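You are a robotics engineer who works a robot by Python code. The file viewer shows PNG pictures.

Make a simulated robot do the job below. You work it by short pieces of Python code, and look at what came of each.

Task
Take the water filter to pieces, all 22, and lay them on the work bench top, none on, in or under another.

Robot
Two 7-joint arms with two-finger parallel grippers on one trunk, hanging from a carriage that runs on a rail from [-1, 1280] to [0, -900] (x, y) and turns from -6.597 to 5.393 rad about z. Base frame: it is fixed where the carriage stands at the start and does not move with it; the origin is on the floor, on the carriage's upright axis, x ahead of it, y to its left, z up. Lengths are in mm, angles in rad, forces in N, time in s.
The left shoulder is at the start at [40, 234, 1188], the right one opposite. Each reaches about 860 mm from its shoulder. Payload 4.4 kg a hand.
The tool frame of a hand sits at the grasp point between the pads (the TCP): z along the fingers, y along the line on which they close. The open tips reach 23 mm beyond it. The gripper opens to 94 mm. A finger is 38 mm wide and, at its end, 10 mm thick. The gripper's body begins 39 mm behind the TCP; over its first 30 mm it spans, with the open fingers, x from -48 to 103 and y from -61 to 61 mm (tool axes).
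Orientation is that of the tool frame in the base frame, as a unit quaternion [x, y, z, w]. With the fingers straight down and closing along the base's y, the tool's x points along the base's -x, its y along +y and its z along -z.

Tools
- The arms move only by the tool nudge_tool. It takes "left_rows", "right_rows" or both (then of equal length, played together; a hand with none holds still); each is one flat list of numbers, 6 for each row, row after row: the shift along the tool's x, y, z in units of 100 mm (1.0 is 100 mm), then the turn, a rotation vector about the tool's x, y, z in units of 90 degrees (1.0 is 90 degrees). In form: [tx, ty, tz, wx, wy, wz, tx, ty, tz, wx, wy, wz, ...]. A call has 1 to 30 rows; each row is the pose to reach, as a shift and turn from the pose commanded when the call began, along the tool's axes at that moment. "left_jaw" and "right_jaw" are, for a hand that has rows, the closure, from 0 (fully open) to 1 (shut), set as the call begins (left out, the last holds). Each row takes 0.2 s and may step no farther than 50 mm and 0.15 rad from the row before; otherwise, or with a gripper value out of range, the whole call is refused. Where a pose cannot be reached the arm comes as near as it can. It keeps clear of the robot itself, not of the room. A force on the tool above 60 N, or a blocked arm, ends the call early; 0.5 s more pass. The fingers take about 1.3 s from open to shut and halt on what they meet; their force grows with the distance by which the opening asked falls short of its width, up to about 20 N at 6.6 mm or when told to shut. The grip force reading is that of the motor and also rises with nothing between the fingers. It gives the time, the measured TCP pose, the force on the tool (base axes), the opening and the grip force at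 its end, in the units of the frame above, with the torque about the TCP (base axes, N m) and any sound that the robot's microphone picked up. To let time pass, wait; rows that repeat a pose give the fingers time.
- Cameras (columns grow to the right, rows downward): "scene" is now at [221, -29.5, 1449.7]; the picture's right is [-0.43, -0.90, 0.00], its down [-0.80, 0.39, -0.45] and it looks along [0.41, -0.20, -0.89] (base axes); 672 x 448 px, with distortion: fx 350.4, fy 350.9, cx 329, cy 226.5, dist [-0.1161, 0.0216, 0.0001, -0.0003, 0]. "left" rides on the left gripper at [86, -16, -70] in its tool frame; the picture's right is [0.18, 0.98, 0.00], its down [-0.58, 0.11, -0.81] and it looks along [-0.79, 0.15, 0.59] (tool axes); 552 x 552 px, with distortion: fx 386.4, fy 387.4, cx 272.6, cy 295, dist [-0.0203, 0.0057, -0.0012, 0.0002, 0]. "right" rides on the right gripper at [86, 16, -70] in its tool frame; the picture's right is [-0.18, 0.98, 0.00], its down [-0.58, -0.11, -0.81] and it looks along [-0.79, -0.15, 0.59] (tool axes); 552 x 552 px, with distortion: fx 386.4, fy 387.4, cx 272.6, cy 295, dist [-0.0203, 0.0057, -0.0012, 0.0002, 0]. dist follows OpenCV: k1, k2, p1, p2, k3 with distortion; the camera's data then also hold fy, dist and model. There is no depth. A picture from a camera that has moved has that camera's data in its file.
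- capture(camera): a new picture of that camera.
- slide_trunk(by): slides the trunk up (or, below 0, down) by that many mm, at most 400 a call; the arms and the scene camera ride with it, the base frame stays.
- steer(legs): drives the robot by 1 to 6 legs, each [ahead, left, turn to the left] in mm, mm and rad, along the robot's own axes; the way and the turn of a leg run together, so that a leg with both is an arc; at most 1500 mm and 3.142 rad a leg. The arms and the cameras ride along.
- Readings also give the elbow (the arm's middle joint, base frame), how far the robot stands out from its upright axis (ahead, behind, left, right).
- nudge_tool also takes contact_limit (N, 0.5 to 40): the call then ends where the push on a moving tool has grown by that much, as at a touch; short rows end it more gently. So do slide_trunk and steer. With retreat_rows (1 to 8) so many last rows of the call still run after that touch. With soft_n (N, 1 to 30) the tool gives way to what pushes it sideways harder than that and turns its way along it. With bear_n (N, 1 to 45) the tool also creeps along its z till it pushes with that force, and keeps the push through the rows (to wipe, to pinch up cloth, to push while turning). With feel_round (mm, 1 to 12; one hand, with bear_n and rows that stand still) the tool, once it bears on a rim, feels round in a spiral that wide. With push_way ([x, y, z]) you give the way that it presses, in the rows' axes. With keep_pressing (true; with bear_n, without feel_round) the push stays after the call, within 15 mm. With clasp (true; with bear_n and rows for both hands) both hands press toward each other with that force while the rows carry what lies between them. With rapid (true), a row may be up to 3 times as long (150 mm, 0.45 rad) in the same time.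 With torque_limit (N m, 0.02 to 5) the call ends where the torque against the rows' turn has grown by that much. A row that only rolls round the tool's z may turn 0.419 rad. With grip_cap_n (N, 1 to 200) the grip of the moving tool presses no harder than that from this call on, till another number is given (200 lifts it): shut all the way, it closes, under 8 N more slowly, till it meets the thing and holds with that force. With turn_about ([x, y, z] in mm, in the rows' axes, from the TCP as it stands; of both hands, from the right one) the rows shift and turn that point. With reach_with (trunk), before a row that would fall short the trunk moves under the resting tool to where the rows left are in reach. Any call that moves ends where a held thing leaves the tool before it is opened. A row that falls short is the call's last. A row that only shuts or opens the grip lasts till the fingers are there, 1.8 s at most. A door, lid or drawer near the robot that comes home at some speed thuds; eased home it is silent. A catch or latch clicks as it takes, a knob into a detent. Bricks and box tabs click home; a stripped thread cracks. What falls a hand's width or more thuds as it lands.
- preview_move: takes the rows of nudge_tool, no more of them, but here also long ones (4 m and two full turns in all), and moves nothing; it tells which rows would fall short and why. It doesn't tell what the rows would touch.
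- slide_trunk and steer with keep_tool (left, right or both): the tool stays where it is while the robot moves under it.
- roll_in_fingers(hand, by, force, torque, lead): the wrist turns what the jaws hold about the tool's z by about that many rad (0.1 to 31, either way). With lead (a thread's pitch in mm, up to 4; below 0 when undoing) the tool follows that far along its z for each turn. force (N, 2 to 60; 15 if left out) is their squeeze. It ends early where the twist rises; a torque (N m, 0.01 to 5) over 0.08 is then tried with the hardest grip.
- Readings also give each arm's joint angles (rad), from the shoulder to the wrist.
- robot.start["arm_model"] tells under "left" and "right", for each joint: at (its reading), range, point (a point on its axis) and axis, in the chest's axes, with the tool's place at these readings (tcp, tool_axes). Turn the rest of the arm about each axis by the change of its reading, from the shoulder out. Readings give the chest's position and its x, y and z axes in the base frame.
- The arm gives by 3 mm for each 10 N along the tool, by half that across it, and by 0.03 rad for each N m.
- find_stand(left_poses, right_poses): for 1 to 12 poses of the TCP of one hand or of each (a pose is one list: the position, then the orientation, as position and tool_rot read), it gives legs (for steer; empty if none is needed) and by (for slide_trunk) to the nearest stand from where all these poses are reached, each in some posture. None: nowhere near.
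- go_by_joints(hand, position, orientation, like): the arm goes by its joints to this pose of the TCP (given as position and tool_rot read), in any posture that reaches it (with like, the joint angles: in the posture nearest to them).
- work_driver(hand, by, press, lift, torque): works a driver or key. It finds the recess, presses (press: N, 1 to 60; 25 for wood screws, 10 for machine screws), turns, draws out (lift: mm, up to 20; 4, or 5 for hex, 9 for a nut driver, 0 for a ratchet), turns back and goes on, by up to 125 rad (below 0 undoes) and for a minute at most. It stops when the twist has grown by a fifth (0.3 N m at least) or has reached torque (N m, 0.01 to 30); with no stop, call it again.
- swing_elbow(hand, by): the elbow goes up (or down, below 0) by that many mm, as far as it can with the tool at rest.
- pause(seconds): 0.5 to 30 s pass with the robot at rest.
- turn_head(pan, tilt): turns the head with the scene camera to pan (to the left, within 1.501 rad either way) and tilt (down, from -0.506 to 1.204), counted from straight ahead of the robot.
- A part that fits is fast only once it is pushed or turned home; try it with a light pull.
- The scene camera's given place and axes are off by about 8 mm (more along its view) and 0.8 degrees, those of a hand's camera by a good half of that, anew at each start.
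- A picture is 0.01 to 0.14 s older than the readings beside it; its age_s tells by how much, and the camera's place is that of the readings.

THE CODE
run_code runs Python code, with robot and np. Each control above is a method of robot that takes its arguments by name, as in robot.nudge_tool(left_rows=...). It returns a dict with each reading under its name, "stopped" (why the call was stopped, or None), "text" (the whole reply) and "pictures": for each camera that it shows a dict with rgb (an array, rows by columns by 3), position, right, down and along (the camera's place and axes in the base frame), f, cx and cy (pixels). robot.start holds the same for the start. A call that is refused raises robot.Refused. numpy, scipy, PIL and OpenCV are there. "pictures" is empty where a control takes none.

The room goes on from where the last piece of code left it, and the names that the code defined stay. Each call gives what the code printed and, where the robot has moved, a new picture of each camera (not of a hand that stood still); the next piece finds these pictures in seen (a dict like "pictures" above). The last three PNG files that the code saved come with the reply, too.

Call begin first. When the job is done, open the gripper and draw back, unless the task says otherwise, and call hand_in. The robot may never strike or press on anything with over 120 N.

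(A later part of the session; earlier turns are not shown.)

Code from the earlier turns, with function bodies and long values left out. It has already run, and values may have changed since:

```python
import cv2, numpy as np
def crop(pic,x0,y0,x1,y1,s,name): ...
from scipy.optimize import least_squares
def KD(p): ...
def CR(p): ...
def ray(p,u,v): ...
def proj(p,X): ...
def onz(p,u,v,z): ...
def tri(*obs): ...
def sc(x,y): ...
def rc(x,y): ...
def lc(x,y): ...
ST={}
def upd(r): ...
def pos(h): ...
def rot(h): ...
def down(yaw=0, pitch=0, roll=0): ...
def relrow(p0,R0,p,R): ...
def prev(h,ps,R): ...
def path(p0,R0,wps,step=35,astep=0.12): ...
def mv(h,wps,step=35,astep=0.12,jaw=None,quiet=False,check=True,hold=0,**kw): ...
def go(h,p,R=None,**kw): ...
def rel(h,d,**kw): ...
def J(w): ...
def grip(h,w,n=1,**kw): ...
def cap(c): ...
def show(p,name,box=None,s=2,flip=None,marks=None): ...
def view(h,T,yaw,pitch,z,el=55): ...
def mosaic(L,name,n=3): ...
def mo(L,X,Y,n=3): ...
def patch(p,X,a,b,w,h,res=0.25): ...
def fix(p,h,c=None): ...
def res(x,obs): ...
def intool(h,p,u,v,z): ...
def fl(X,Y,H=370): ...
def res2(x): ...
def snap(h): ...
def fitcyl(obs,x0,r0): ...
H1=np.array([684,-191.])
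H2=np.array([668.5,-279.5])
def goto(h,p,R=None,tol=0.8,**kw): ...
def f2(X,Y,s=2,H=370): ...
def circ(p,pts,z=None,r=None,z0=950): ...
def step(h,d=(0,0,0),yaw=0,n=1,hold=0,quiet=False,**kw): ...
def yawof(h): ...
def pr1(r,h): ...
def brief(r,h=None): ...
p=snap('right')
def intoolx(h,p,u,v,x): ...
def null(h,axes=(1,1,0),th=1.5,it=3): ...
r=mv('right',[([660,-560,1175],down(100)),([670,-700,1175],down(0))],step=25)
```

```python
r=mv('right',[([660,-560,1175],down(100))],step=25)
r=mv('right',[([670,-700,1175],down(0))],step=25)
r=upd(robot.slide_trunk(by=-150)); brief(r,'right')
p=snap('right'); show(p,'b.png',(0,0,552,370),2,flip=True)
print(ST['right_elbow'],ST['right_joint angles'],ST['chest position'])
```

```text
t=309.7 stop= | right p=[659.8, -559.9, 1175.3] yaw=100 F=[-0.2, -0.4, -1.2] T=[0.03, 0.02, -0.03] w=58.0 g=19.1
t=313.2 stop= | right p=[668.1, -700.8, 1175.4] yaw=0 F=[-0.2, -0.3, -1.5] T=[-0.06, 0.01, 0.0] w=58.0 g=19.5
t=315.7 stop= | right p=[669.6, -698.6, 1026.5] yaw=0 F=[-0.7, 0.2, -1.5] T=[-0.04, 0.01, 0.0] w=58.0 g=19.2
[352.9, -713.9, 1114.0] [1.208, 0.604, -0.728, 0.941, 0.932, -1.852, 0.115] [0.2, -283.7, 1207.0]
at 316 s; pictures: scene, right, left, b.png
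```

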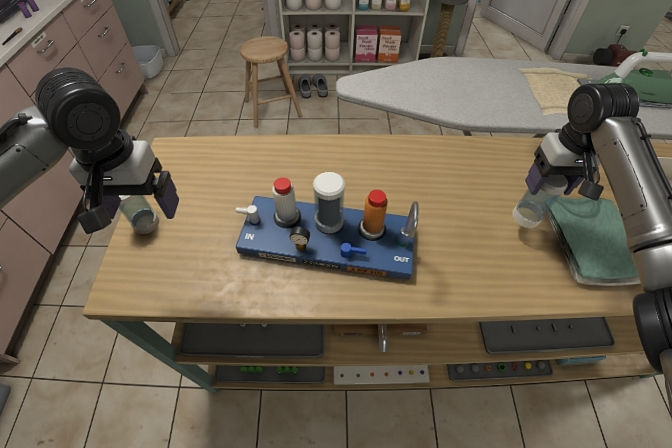

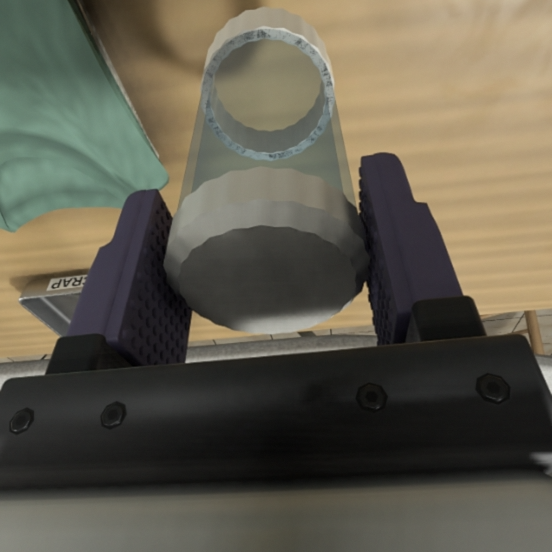

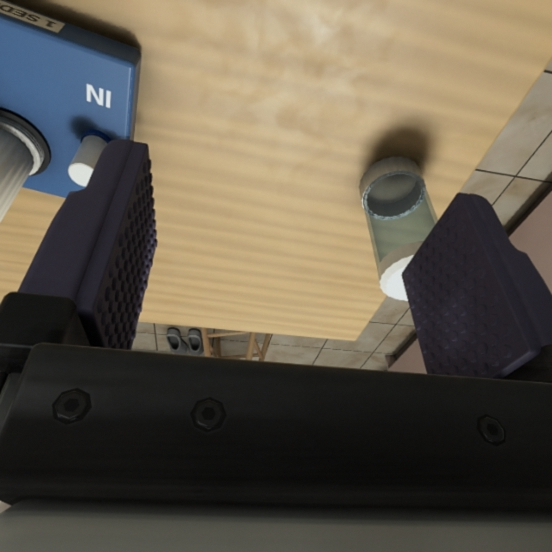

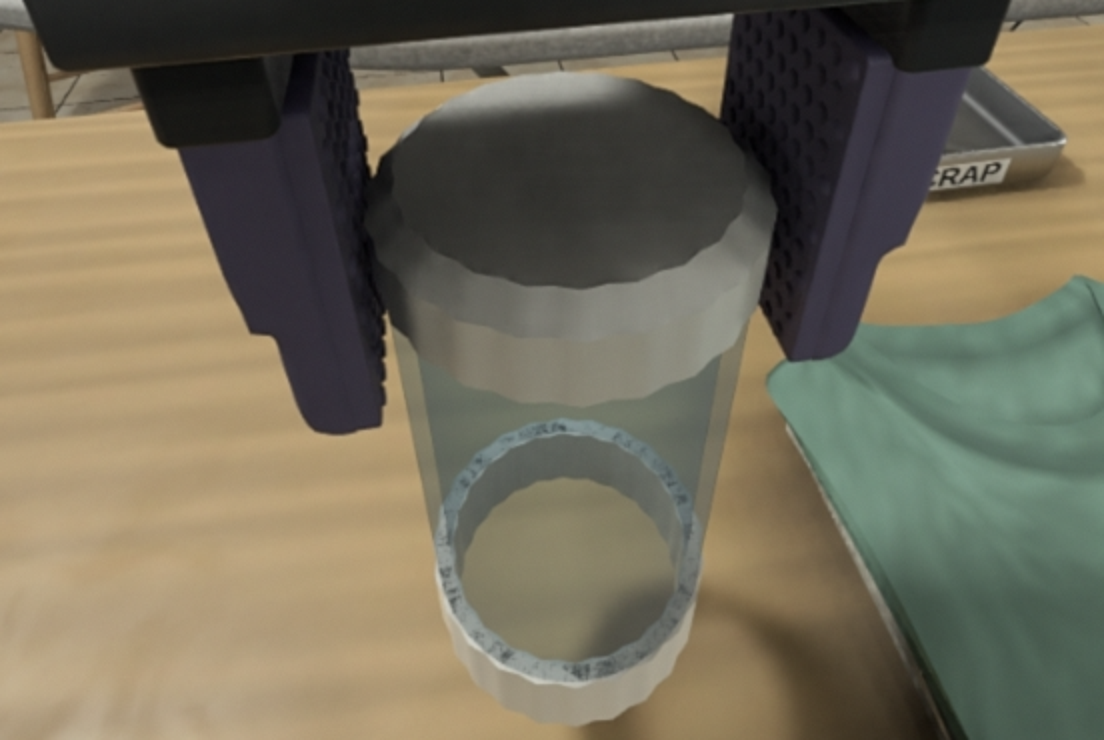

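```python
print(onz(p,*f2(768,382),890),onz(p,*f2(930,720),885))
def setdown(h,zexp,lim=3,margin=10):
    p=pos(h); 
    if p[2]>zexp+margin+2: go(h,[p[0],p[1],zexp+margin],None,quiet=True,step=20)
    r=go(h,[p[0],p[1],zexp-6],None,contact_limit=lim,step=2,quiet=True)
    if not r['stopped']: brief(r,h); raise RuntimeError('no touch')
    return r
r=goto('right',[692,-715,1000],down(0))
setdown('right',976)
grip('right',80,n=2)
r=mv('right',[([688,-713,1045],None),([620,-520,1100],down(20)),([640,-380,1100],down(20)),([*H2,1075],down(20))],step=30)
r=goto('right',[*H2,1060],down(20),jaw=J(74))
p=snap('right'); show(p,'a.png',(0,0,552,370),2,flip=True,marks=[[H2[0]+29*np.cos(a),H2[1]+29*np.sin(a),1011.5] for a in np.arange(0,6.28,.3)])
print(ST['right_elbow'],ST['right_joint angles'],ST['chest position'])
```

```text
[ 726.8 -775.8  890. ] [ 632.8 -778.3  885. ]
t=317.4 stop= | right p=[690.3, -714.6, 998.8] yaw=0 F=[-0.4, 0.1, -0.8] T=[-0.01, -0.01, -0.03] w=58.0 g=19.2
t=320.1 stop=stopped in row 7 (right hand): the force on the tool changed by as much as was asked; the commanded pose now l | right p=[691.2, -714.9, 976.5] yaw=0 F=[-0.2, 0.5, 0.2] T=[0.01, -0.04, -0.01] w=58.0 g=20.2
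t=321.0 stop= | right p=[691.2, -714.9, 976.5] yaw=0 F=[0.4, -0.6, 0.3] T=[-0.01, -0.05, 0.02] w=80.1 g=0.1
t=325.5 stop= | right p=[667.5, -280.2, 1076.4] yaw=20 F=[-0.1, 0.3, -0.2] T=[-0.01, -0.01, 0.0] w=80.1 g=0.1
t=327.3 stop= | right p=[668.9, -279.1, 1060.6] yaw=20 F=[0.1, -0.4, 0.3] T=[0.0, -0.02, -0.02] w=74.1 g=0.1
[414.4, -482.6, 1188.9] [1.484, -0.009, -1.299, 0.78, 1.316, -1.695, 0.415] [-0.3, -283.6, 1214.1]
at 327 s; pictures: scene, right, a.png
```

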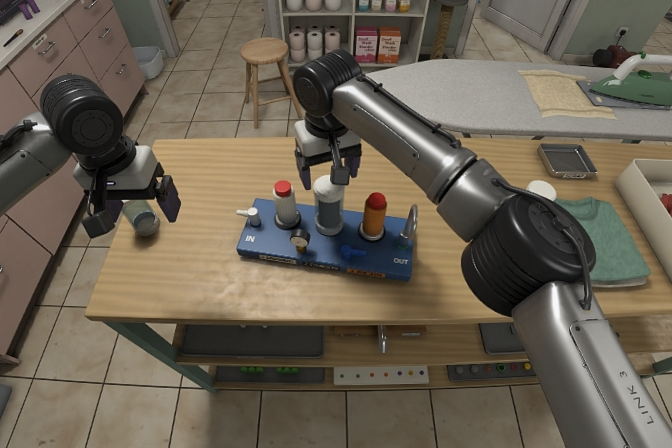

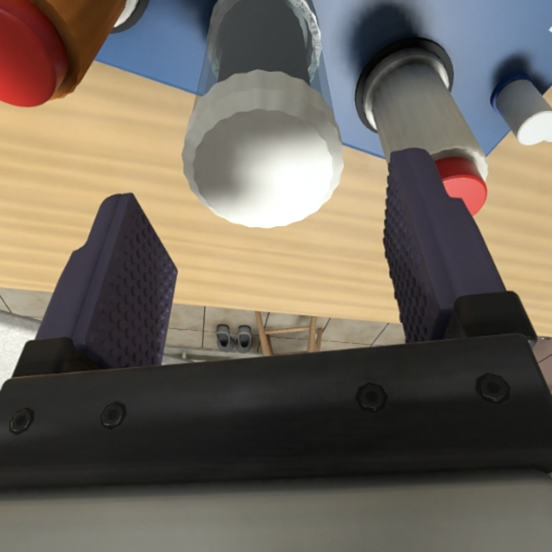

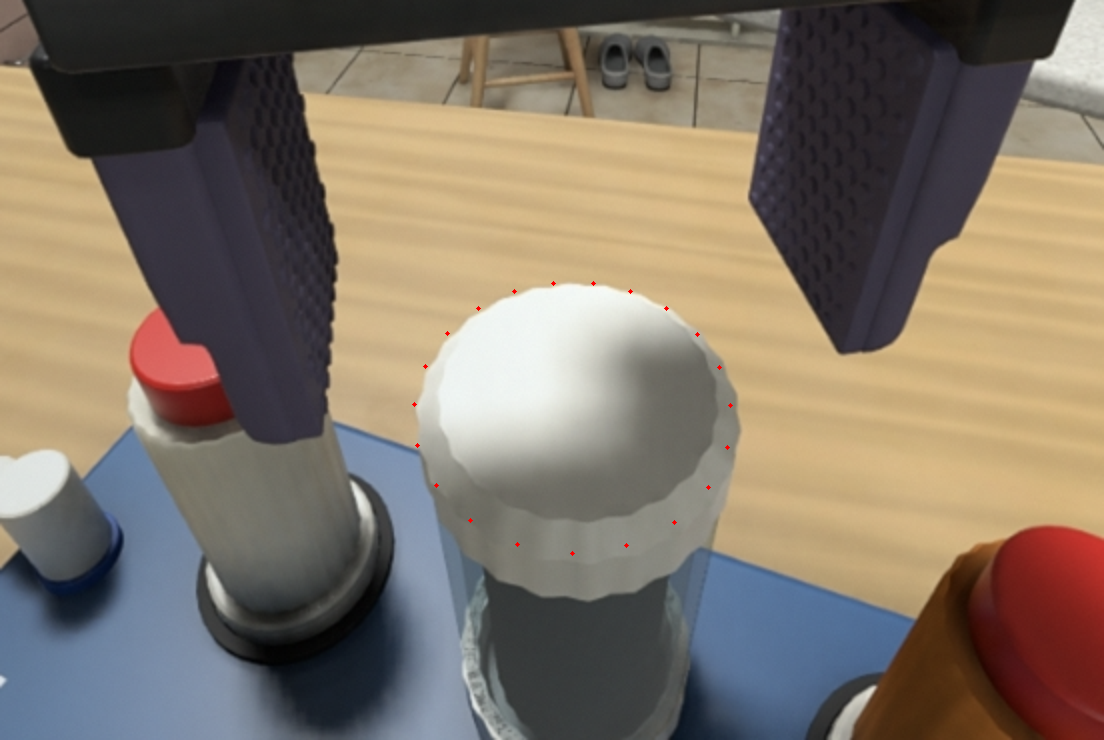

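```python
H2=np.array([668,-280.5])
r=goto('right',[*H2,1010],down(20),contact_limit=5)
grip('right',0,n=2)
brief(null('right'),'right')
for i in range(3):
    r=step('right',(0,0,0.1),yaw=10,n=3,hold=2,torque_limit=0.6,quiet=True); pr1(r,'right')
    assert not r['stopped']
for i in range(2):
    r=upd(robot.roll_in_fingers(hand='right',by=-26,force=15,lead=-2)); brief(r,'right'); print(ST['right_elbow'],ST['right_joint angles'])
    if r['stopped']: break
```

```text
t=330.9 stop= | right p=[669.7, -280.6, 1009.7] yaw=20 F=[1.2, 0.7, -0.8] T=[0.01, 0.02, 0.03] w=74.1 g=0.0
t=332.3 stop= | right p=[669.8, -279.4, 1009.7] yaw=20 F=[0.9, 2.7, 0.3] T=[-0.06, -0.01, -0.01] w=57.6 g=19.5
t=334.0 stop= | right p=[669.8, -279.4, 1009.7] yaw=20 F=[-0.5, 0.6, 0.0] T=[0.18, -0.08, 0.05] w=57.6 g=20.0
right yaw 29.5 p [669.7, -279.3, 1009.8] F [-3.2, 1.7, 0.8] Tz -0.25 w 57.6  
right yaw 39.8 p [669.7, -279.2, 1009.8] F [-4.0, 2.1, 0.3] Tz -0.14 w 57.6  
right yaw 49.8 p [669.6, -279.1, 1009.9] F [-3.3, 2.0, 1.0] Tz -0.10 w 57.6  
t=408.2 stop= | right p=[667.8, -280.9, 1017.7] yaw=-170 F=[0.5, -0.2, -0.2] T=[-0.01, -0.01, 0.03] w=72.7 g=0.0
  fingers rolled: -18.151 | strokes: 7
[403.5, -465.3, 1128.8] [1.306, -0.063, -0.956, 0.771, 0.934, -1.785, -2.627]
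t=424.1 stop=it has come off its thread and is still held | right p=[667.6, -280.7, 1022.0] yaw=-170 F=[0.6, 0.8, -1.1] T=[0.0, -0.02, -0.03] w=57.5 g=13.0
  fingers rolled: -3.142 | strokes: 2
[403.9, -460.9, 1130.4] [1.304, -0.075, -0.918, 0.766, 0.894, -1.81, -2.644]
at 424 s; pictures: scene, right
```

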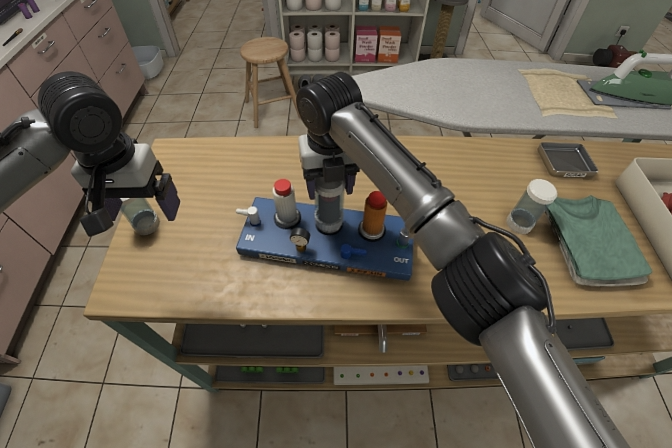

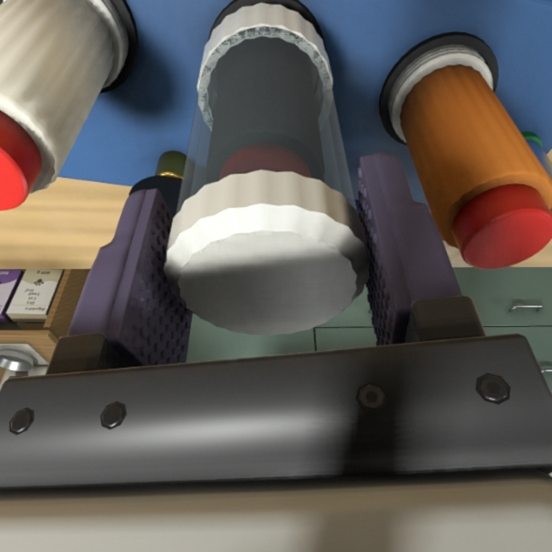

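```python
grip('right',0)
r=upd(robot.slide_trunk(by=155,contact_limit=4)); brief(r,'right')
assert not r['stopped']
r=mv('right',[([680,-480,1177],down(100))],step=25)
r=mv('right',[([700,-615,1177],down(0))],step=25)
r=upd(robot.slide_trunk(by=-155)); brief(r,'right')
r=goto('right',[715,-620,1000],down(0))
setdown('right',976)
grip('right',74,n=2)
r=mv('right',[([712,-619,1050],None),([560,-520,1100],down(20))],step=30)
```

```text
t=424.8 stop= | right p=[667.4, -280.6, 1022.2] yaw=-170 F=[-0.1, 0.6, -0.9] T=[-0.01, 0.0, -0.01] w=57.8 g=19.4
t=435.1 stop= | right p=[668.6, -279.9, 1178.6] yaw=-170 F=[-0.1, 0.4, -2.3] T=[0.0, 0.02, -0.02] w=57.7 g=19.4
t=438.2 stop= | right p=[678.1, -481.2, 1176.1] yaw=100 F=[0.3, 0.8, -1.3] T=[0.04, 0.01, -0.02] w=57.7 g=20.4
t=441.7 stop= | right p=[702.7, -614.4, 1176.1] yaw=0 F=[-0.1, 0.4, -1.8] T=[0.01, 0.0, 0.01] w=57.7 g=19.5
t=444.3 stop= | right p=[703.2, -613.5, 1023.1] yaw=0 F=[0.2, 0.5, -0.8] T=[0.03, 0.0, -0.01] w=57.7 g=19.7
t=446.4 stop= | right p=[714.6, -619.9, 1000.4] yaw=-0 F=[0.0, 0.9, -0.3] T=[-0.04, 0.0, 0.01] w=57.7 g=19.1
t=449.1 stop=stopped in row 7 (right hand): the force on the tool changed by as much as was asked; the commanded pose now l | right p=[714.1, -618.9, 976.5] yaw=0 F=[0.3, 0.6, -0.7] T=[0.03, 0.01, -0.01] w=57.7 g=19.6
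t=450.1 stop= | right p=[714.1, -619.0, 976.4] yaw=0 F=[-0.1, 0.0, 0.3] T=[-0.04, 0.01, 0.0] w=73.7 g=0.0
t=452.6 stop= | right p=[557.2, -521.9, 1100.8] yaw=20 F=[-0.6, 0.4, 0.4] T=[0.02, 0.0, 0.0] w=73.7 g=0.0
at 453 s; pictures: scene, right
```

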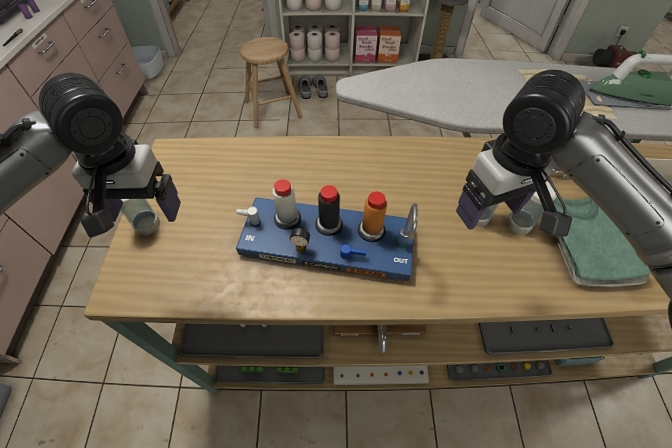

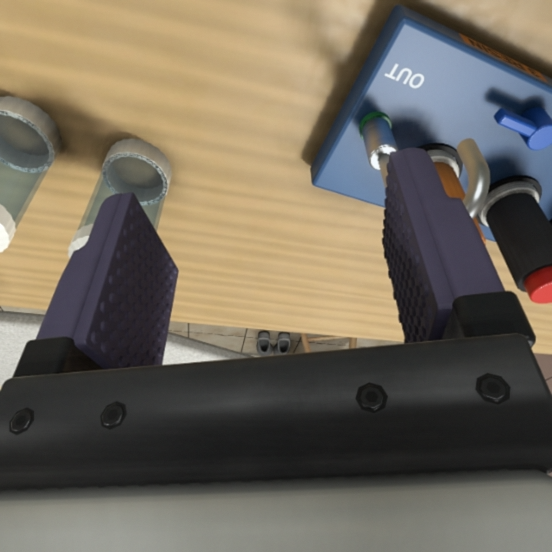

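```python
r=mv('left',[([580,-150,1080],down(-10,10)),([610,-185,1030],down(-10,25))],jaw=J(94))
p1=snap('left'); show(p1,'a.png',(100,0,450,350),3,flip=True)
r=mv('left',[([640,-190,1070],down(-10,10)),([684.5,-191.5,1055],down(-10,0))],jaw=J(60))
p2=snap('left'); show(p2,'b.png',(100,0,450,350),3,flip=True)
```

```text
t=454.9 stop= | left p=[611.6, -184.5, 1030.3] yaw=-10 F=[0.4, -0.5, 0.3] T=[0.0, 0.0, 0.01] w=93.9 g=0.1
t=456.4 stop= | left p=[685.5, -191.9, 1054.2] yaw=-10 F=[-0.1, -0.6, -0.4] T=[0.01, 0.0, 0.02] w=60.0 g=0.0
at 456 s; pictures: scene, left, a.png, b.png
```

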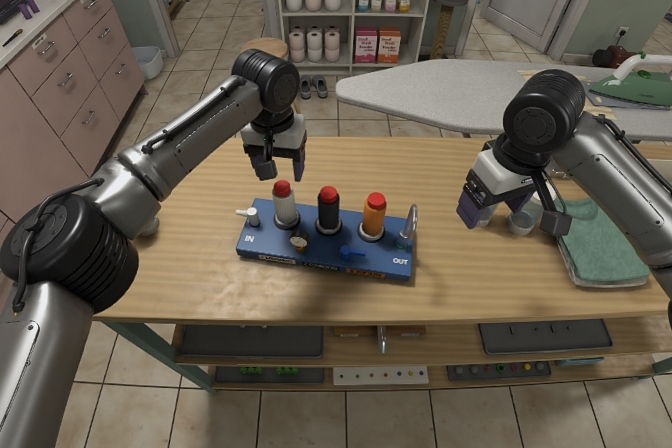

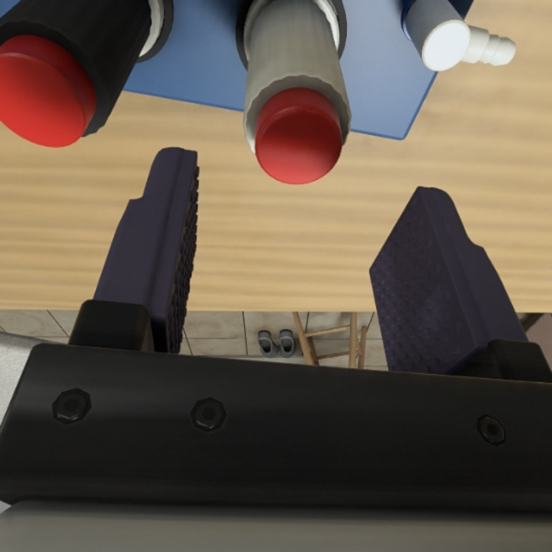

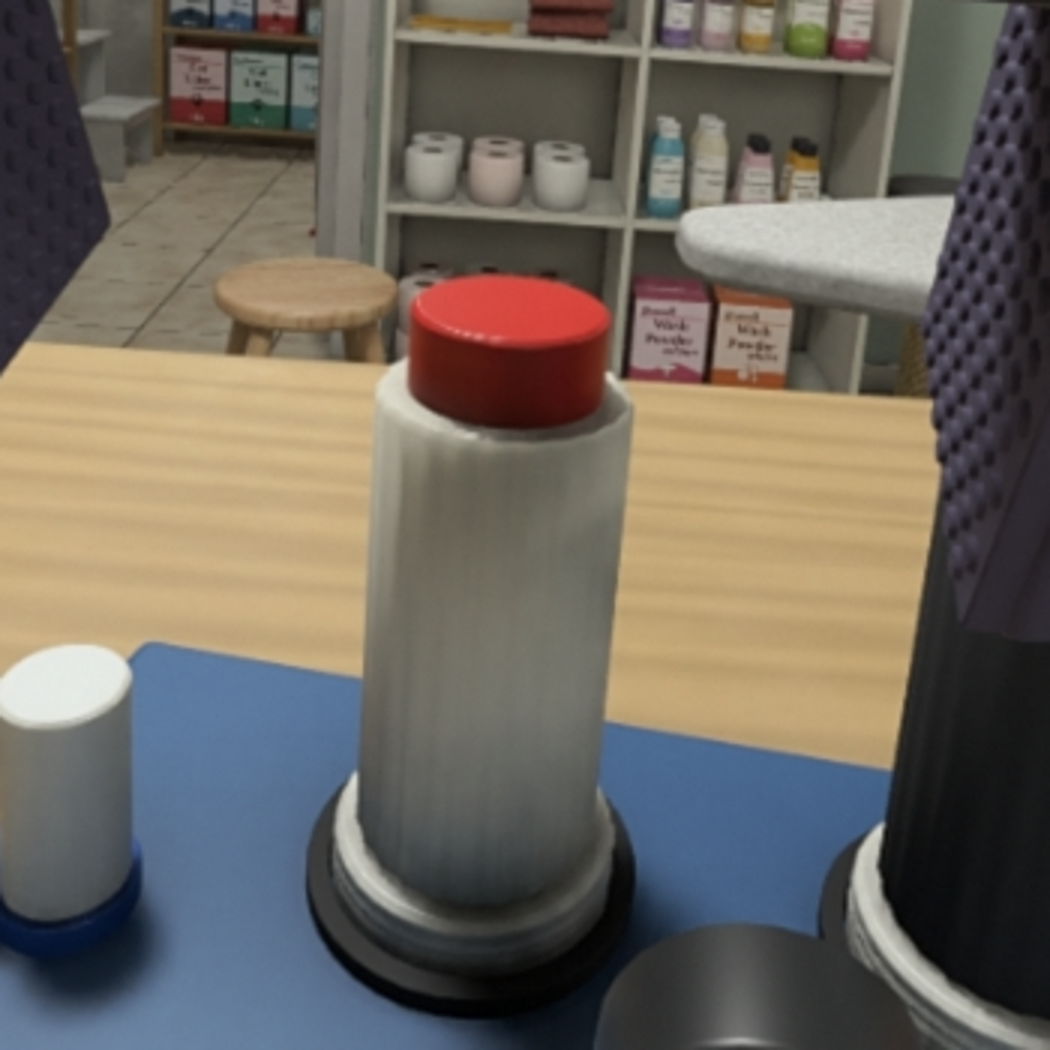

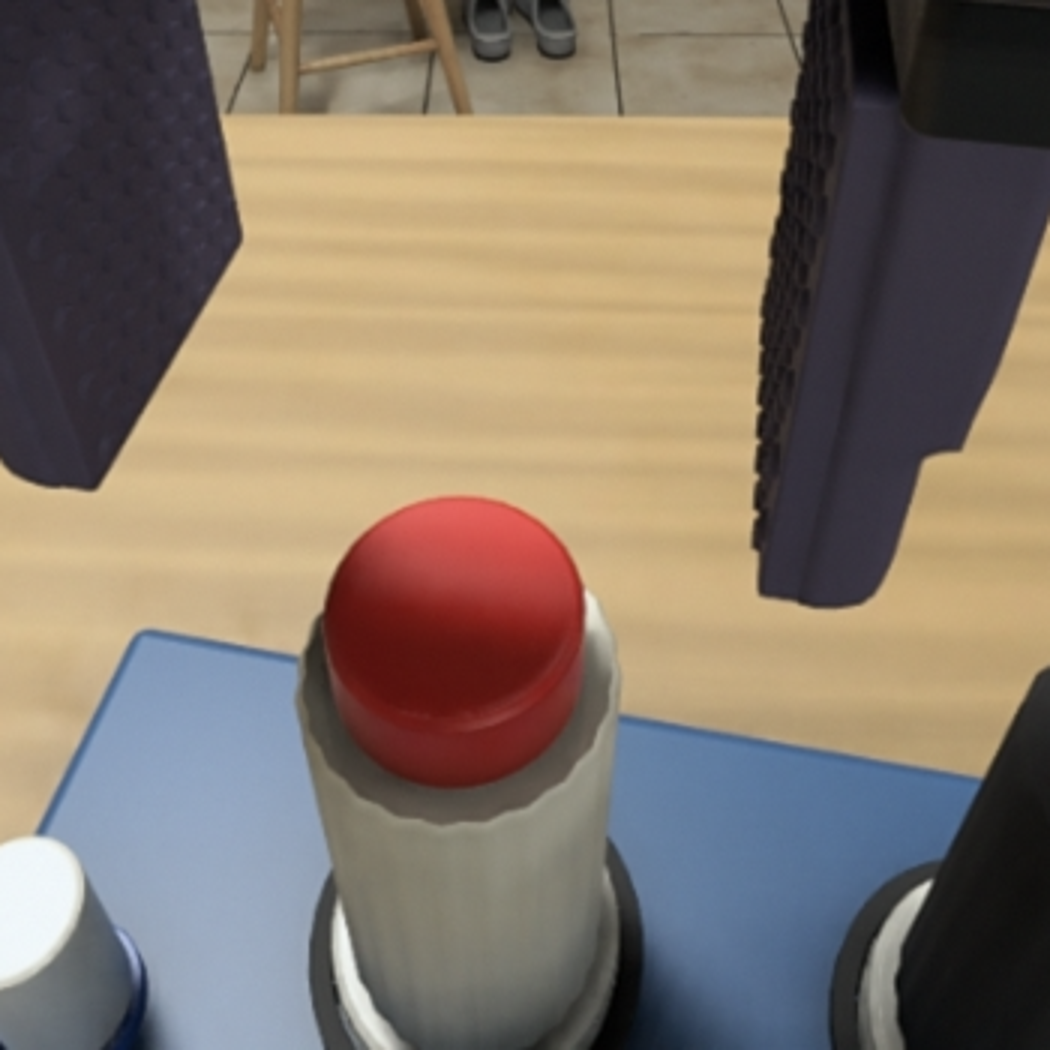

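```python
def f3(X,Y): return 450-X/3-.5,350-Y/3-.5
def circ3(obs,x0):
    def f(x): return [np.linalg.norm(onz(p,u,v,x[2])[:2]-x[:2])-x[3] for p,u,v in obs]
    s=least_squares(f,x0); return s.x,np.round(s.fun,1)
print('cap top',circ3([(p1,*f3(*a)) for a in[(410,312),(611,318),(510,276),(505,347),(450,335),(570,338)]]+[(p2,*f3(*a)) for a in [(326,620),(584,610),(462,496),(455,730),(370,700),(540,700)]],[684,-191,1000,15]))
print('cap bot',circ3([(p1,*f3(*a)) for a in[(412,392),(603,398),(505,428),(450,420),(570,420)]]+[(p2,*f3(*a)) for a in [(455,787),(370,756),(540,752),(338,705),(576,690)]],[684,-191,990,15]))
print('cart top',circ3([(p1,*f3(*a)) for a in[(376,398),(633,408),(500,446),(420,432),(590,433)]]+[(p2,*f3(*a)) for a in [(297,690),(620,680),(455,824),(350,785),(570,770)]],[684,-191,990,19]))
print('oring',circ3([(p1,*f3(*a)) for a in[(306,872),(635,880),(470,1016),(350,965),(590,975)]]+[(p2,*f3(*a)) for a in [(310,960),(644,950),(625,870),(325,890)]],[684,-191,891,29]))
print('neck top',circ3([(p1,*f3(*a)) for a in[(335,820),(613,830),(470,935),(370,895),(575,900)]],[684,-191,900,24]))
for a in [(470,935),(470,975),(470,1000),(470,1016)]:
    o,d=ray(p1,*f3(*a)); print(a,[round((o+d*((np.linalg.norm(H1-o[:2])-rr)/np.linalg.norm(d[:2])))[2],1) for rr in (24,29)])
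```

```text
cap top (array([ 681.8, -190.3,  998. ,   15.8]), array([ 0.4,  0.4,  1. ,  1.4,  0.5, -0.9, -0.7, -0.4, -0.8, -0.2, -0.8,  0.1]))
cap bot (array([ 682.1, -190.3,  984.5,   15.6]), array([-0.4,  0.6, -0.1,  0.5, -0.3,  0.1,  0. , -0.1,  0.1, -0.4]))
cart top (array([ 684.5, -190. ,  983.1,   21. ]), array([ 0. ,  0.7,  0. ,  0.7, -0.9, -0.4, -0.1,  0.5, -0.2, -0.2]))
oring (array([ 680.5, -190.4,  894.6,   29.1]), array([-0.4,  0.4,  0.5, -0.7,  0.3,  0.1, -0.8, -0.1,  0.7]))
neck top (array([ 505.4, -187.6, 1059.2,    0. ]), array([-0.,  0.,  0., -0., -0.]))
(470, 935) [np.float64(900.3), np.float64(905.4)]
(470, 975) [np.float64(892.6), np.float64(897.9)]
(470, 1000) [np.float64(887.6), np.float64(893.2)]
(470, 1016) [np.float64(884.5), np.float64(890.1)]
at 456 s; pictures: none, as the robot has not moved
```

```python
r=goto('left',[683.5,-191,1011],down(-10),contact_limit=4,jaw=J(55))
grip('left',0,n=2)
brief(null('left'),'left')
for i in range(3):
    r=step('left',(0,0,1),n=1,hold=3,quiet=True); pr1(r,'left')
show(snap('left'),'b.png',(100,0,450,350),3,flip=True)
```

```text
t=459.9 stop= | left p=[682.9, -190.6, 1010.4] yaw=-10 F=[0.8, 1.0, 0.6] T=[-0.01, -0.03, 0.03] w=54.9 g=0.1
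t=461.1 stop= | left p=[683.3, -190.8, 1010.8] yaw=-10 F=[0.2, -0.5, 0.3] T=[0.0, 0.01, -0.01] w=31.2 g=20.2
t=461.8 stop= | left p=[683.3, -190.9, 1010.8] yaw=-10 F=[0.4, 0.1, -1.0] T=[0.0, 0.03, -0.01] w=31.2 g=20.0
left yaw -10.3 p [683.8, -190.4, 1012.2] F [0.5, 0.7, -0.2] Tz -0.03 w 31.2  
left yaw -10.3 p [682.9, -189.4, 1013.1] F [-0.4, 0.8, -0.8] Tz -0.01 w 31.2  
left yaw -10.3 p [683.8, -189.5, 1014.0] F [0.1, -0.8, -0.7] Tz -0.01 w 31.2
at 464 s; pictures: scene, left, b.png
```

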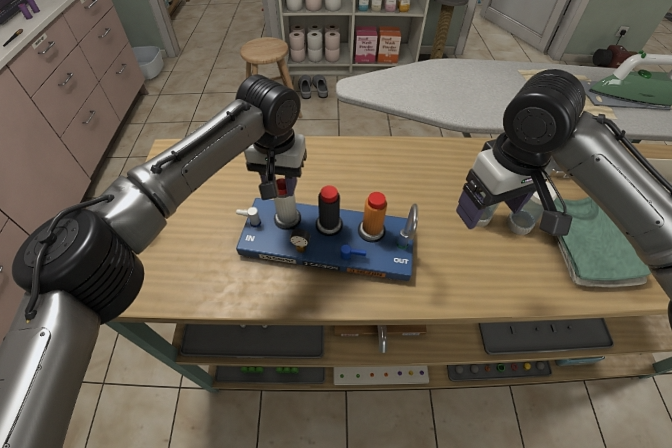

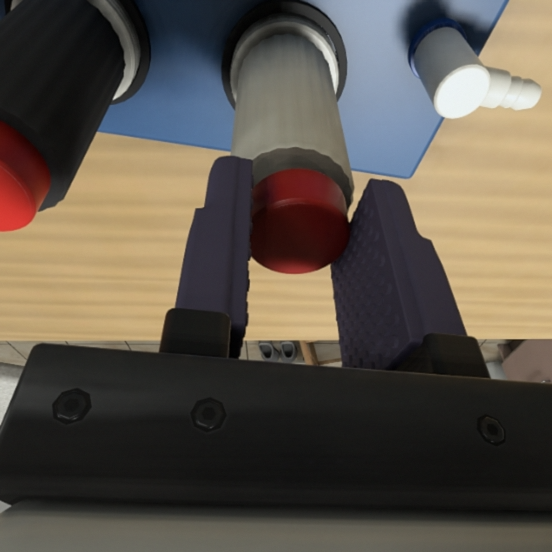

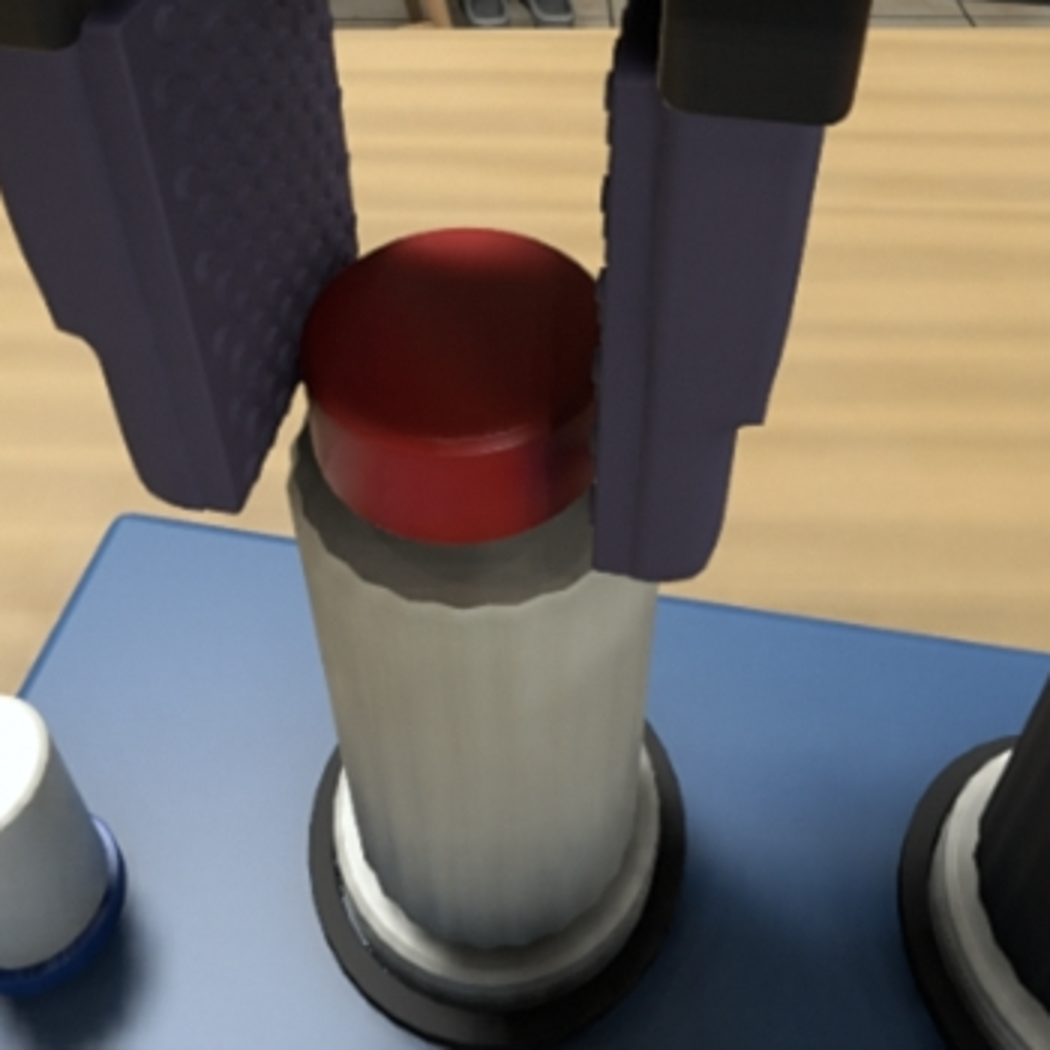

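```python
r=upd(robot.slide_trunk(by=35,contact_limit=4)); brief(r,'left')
r=mv('right',[([500,-400,1120],down(30,15)),([545,-285,1050],down(42,25))],jaw=0)
p=snap('right'); show(p,'a.png',(100,0,450,350),3,flip=True)
```

```text
t=467.2 stop= | left p=[683.8, -190.1, 1048.9] yaw=-10 F=[-0.2, -0.7, -0.3] T=[0.01, -0.02, 0.02] w=31.2 g=20.1
t=469.6 stop= | right p=[544.6, -286.0, 1052.4] yaw=42 F=[-0.1, -1.1, 0.3] T=[0.04, 0.02, 0.02] w=93.5 g=0.2
at 470 s; pictures: scene, right, left, a.png
```

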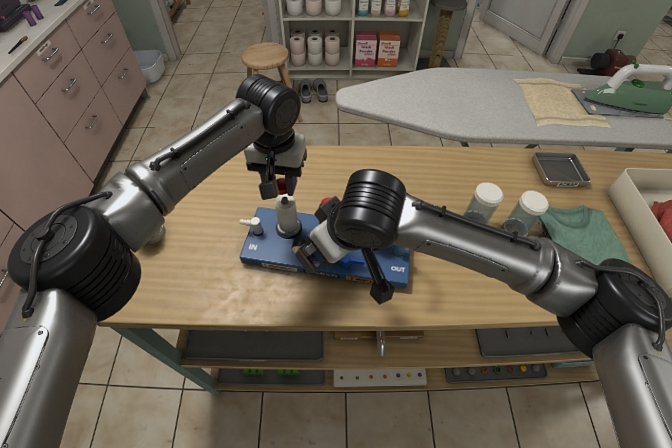

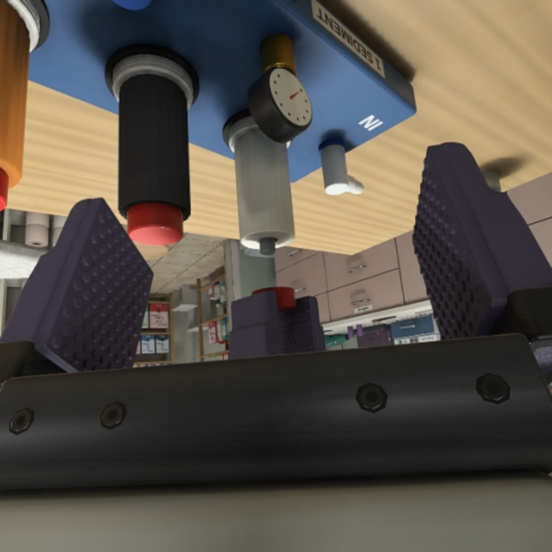

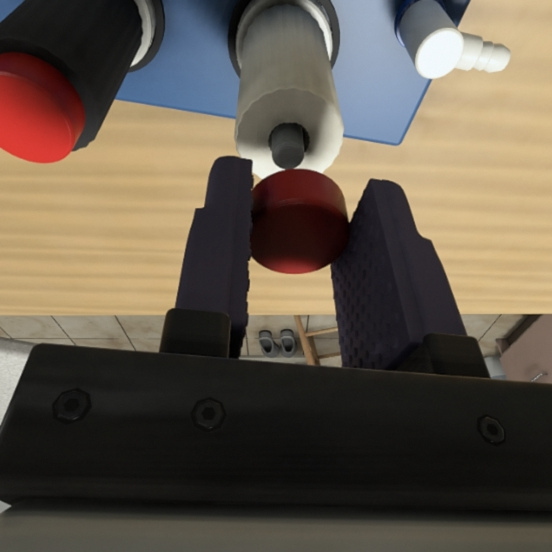

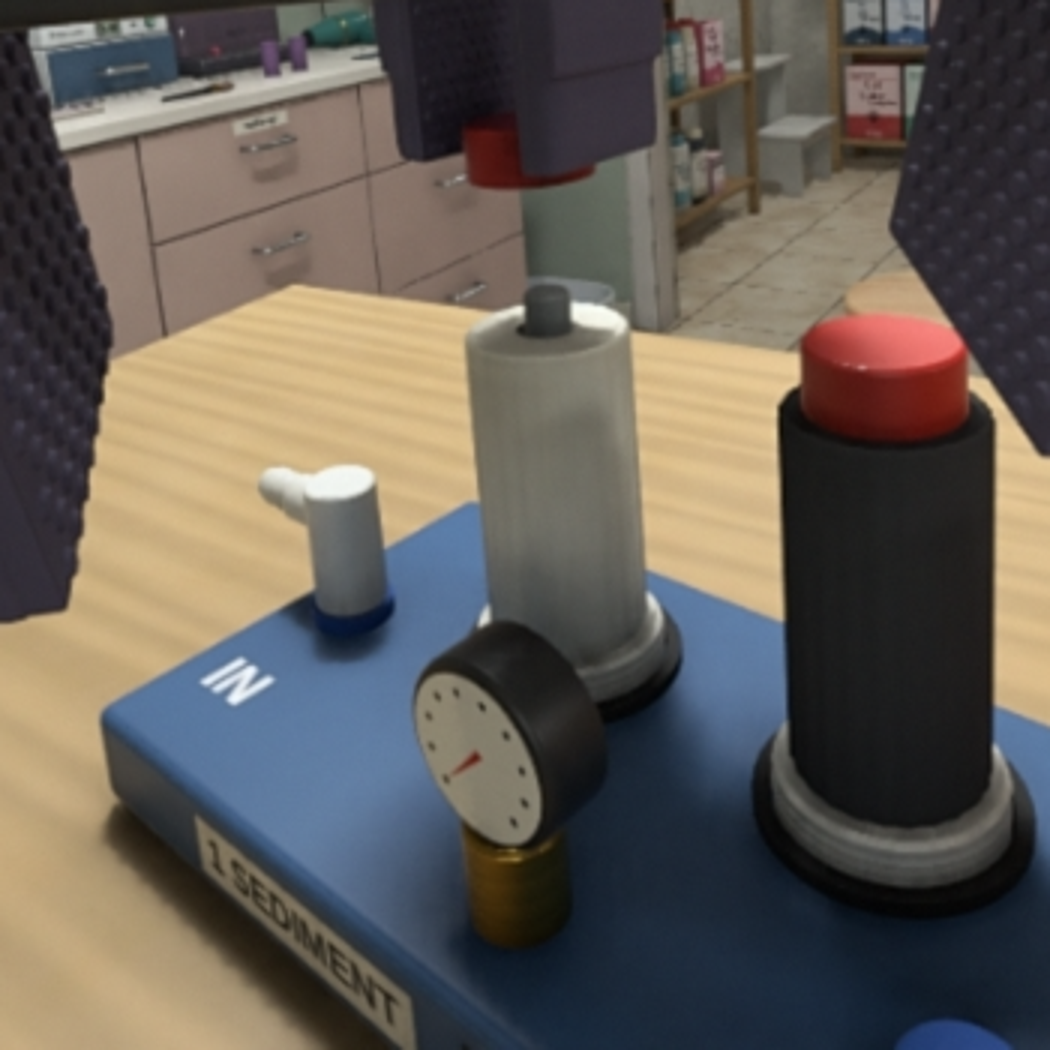

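```python
print(circ3([(fix(seen['left'],'left'),*a) for a in[(272,152),(303,152),(288,168),(288,138)]]+[(p,*f3(*a)) for a in [(525,293),(570,292),(547,284),(547,301)]],[684,-191,995,5]))
r=mv('right',[([520,-400,1120],down(20,10)),([540,-520,1120],down(0,0))],quiet=True)
r=upd(robot.slide_trunk(by=-10)); 
r=mv('left',[([560,-130,1050],down(0)),([525,-125,930],down(0))])
p=snap('left'); show(p,'a.png',(0,0,552,370),2,flip=True,marks=[[475,y,860] for y in range(-300,100,20)])
p=snap('scene'); show(p,'b.png',(0,100,672,400),2,marks=[[475,y,860] for y in range(-800,220,40)])
print(ST['left_elbow'],ST['left_joint angles'],ST['chest position'])
```

```text
(array([ 681.9, -192. ,  992. ,    6.2]), array([-1.2,  0.4, -0.7,  0.8, -1.3,  0.4,  1.1,  0.5]))
t=474.5 stop= | left p=[526.2, -126.6, 929.8] yaw=-0 F=[-0.3, -0.3, 0.7] T=[0.03, 0.01, 0.0] w=31.2 g=19.5
[342.0, 140.7, 1127.7] [1.227, 0.613, -1.487, 1.684, 1.278, -1.492, 1.061] [-0.6, -284.7, 1234.8]
at 474 s; pictures: scene, right, left, a.png, b.png
```

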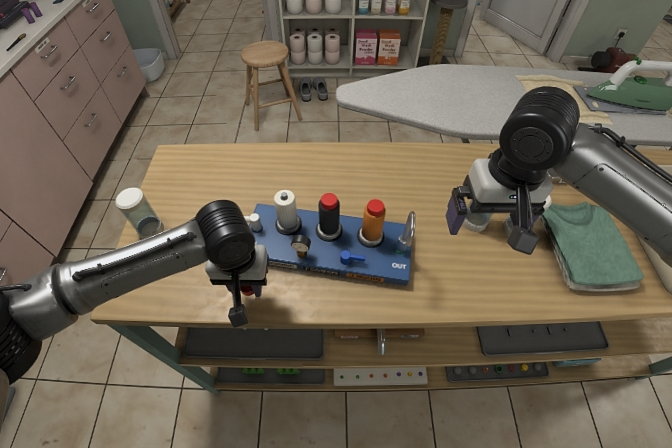

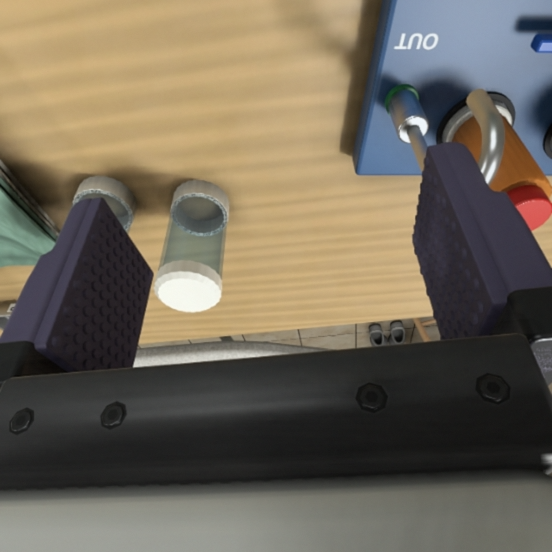

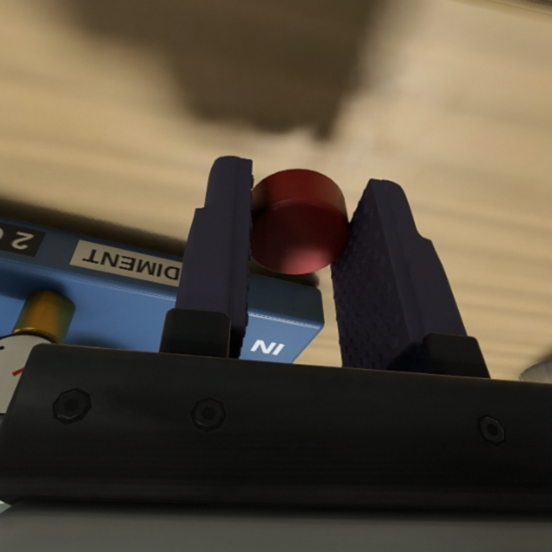

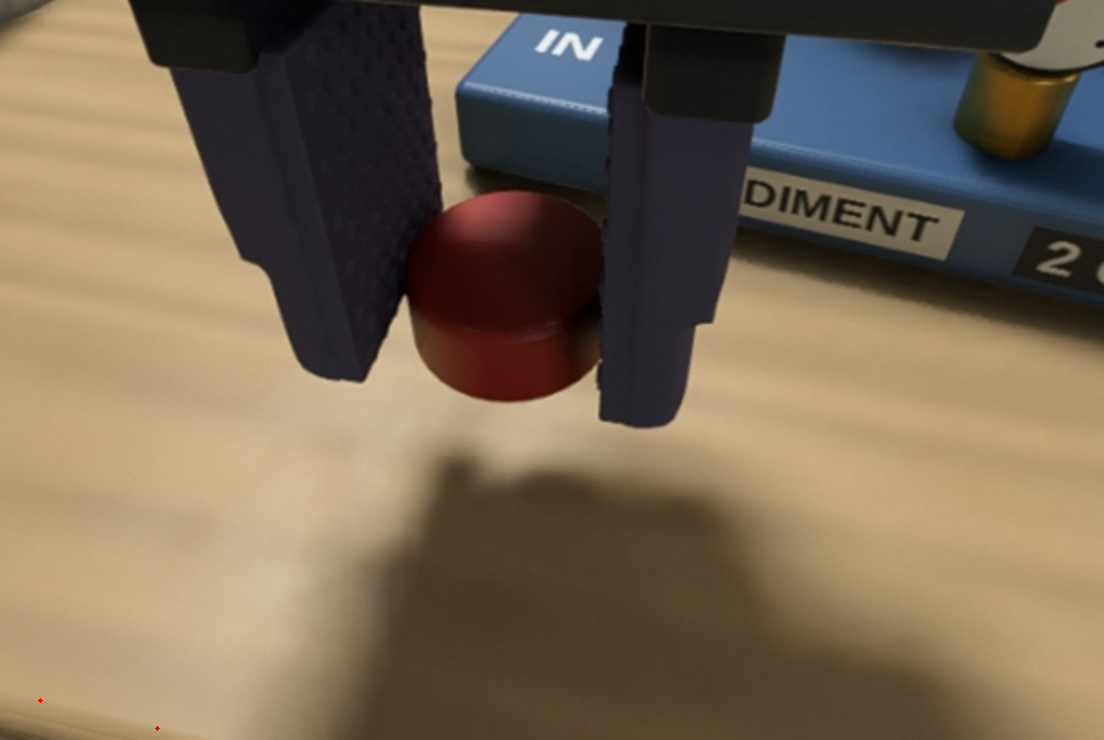

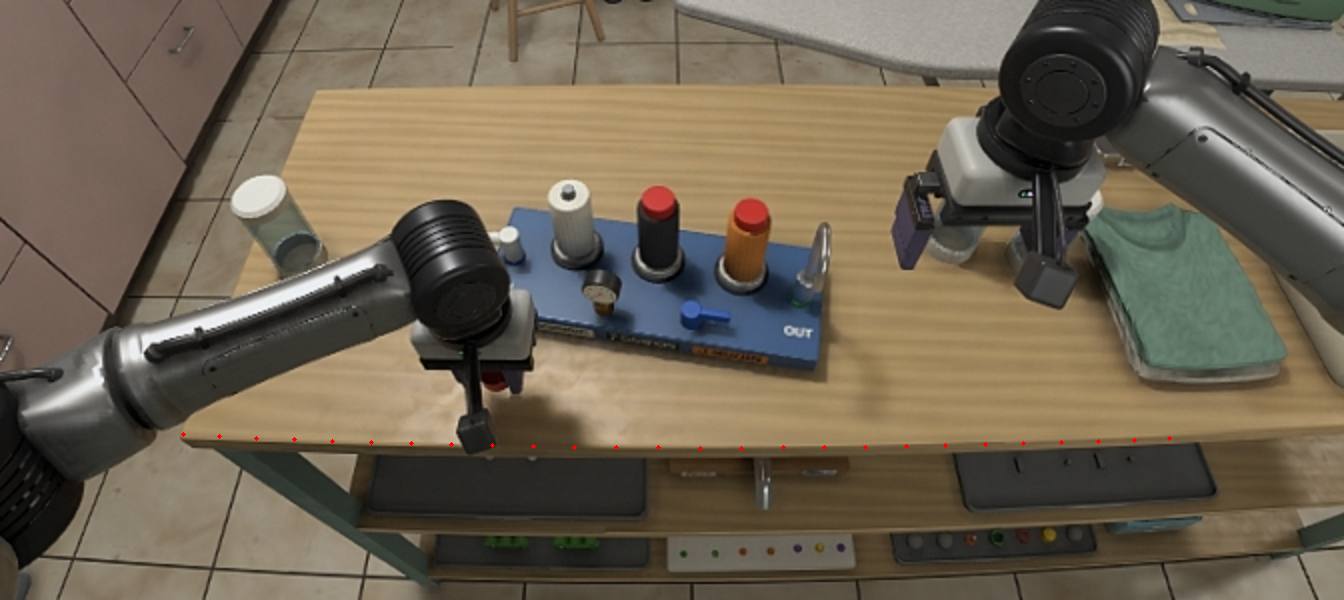

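```python
setdown('left',885)
grip('left',48,n=2)
r=mv('left',[([526,-126,960],None),([560,-150,1050],down(-10)),([683.5,-191,1050],down(-10))],quiet=True)
r=goto('left',[683.5,-191,1035],down(-10),jaw=J(64))
r=goto('left',[683.5,-191,980],down(-10),contact_limit=4)
grip('left',0,n=2)
brief(null('left'),'left')
r=upd(robot.slide_trunk(by=30,contact_limit=4)); brief(r,'left')
show(snap('left'),'b.png',(100,0,450,350),3,flip=True)
```

```text
t=477.0 stop=stopped in row 6 (left hand): the force on the tool changed by as much as was asked; the commanded pose now li | left p=[526.4, -124.2, 888.9] yaw=-0 F=[0.1, -0.2, 0.3] T=[-0.02, 0.03, -0.02] w=31.2 g=19.9
t=478.2 stop= | left p=[525.5, -125.9, 889.5] yaw=-0 F=[0.1, -0.5, -0.4] T=[0.01, -0.02, 0.03] w=48.2 g=0.0
t=482.6 stop= | left p=[681.6, -191.1, 1035.9] yaw=-10 F=[0.1, -0.3, 1.4] T=[0.02, -0.04, 0.0] w=64.2 g=0.0
t=485.2 stop= | left p=[683.8, -191.6, 979.9] yaw=-10 F=[0.9, -0.5, -1.0] T=[0.01, 0.02, 0.02] w=64.2 g=0.1
t=486.9 stop= | left p=[684.0, -191.6, 980.1] yaw=-10 F=[-0.6, 0.1, -0.5] T=[-0.01, 0.03, -0.01] w=41.3 g=20.0
t=487.4 stop= | left p=[684.0, -191.6, 980.1] yaw=-10 F=[-0.2, -0.7, -0.7] T=[0.01, -0.03, -0.03] w=41.3 g=19.5
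t=489.9 stop= | left p=[683.9, -191.7, 1009.7] yaw=-10 F=[-1.0, -0.3, -0.7] T=[-0.02, 0.01, 0.01] w=41.3 g=20.0
at 490 s; pictures: scene, right, left, b.png
```

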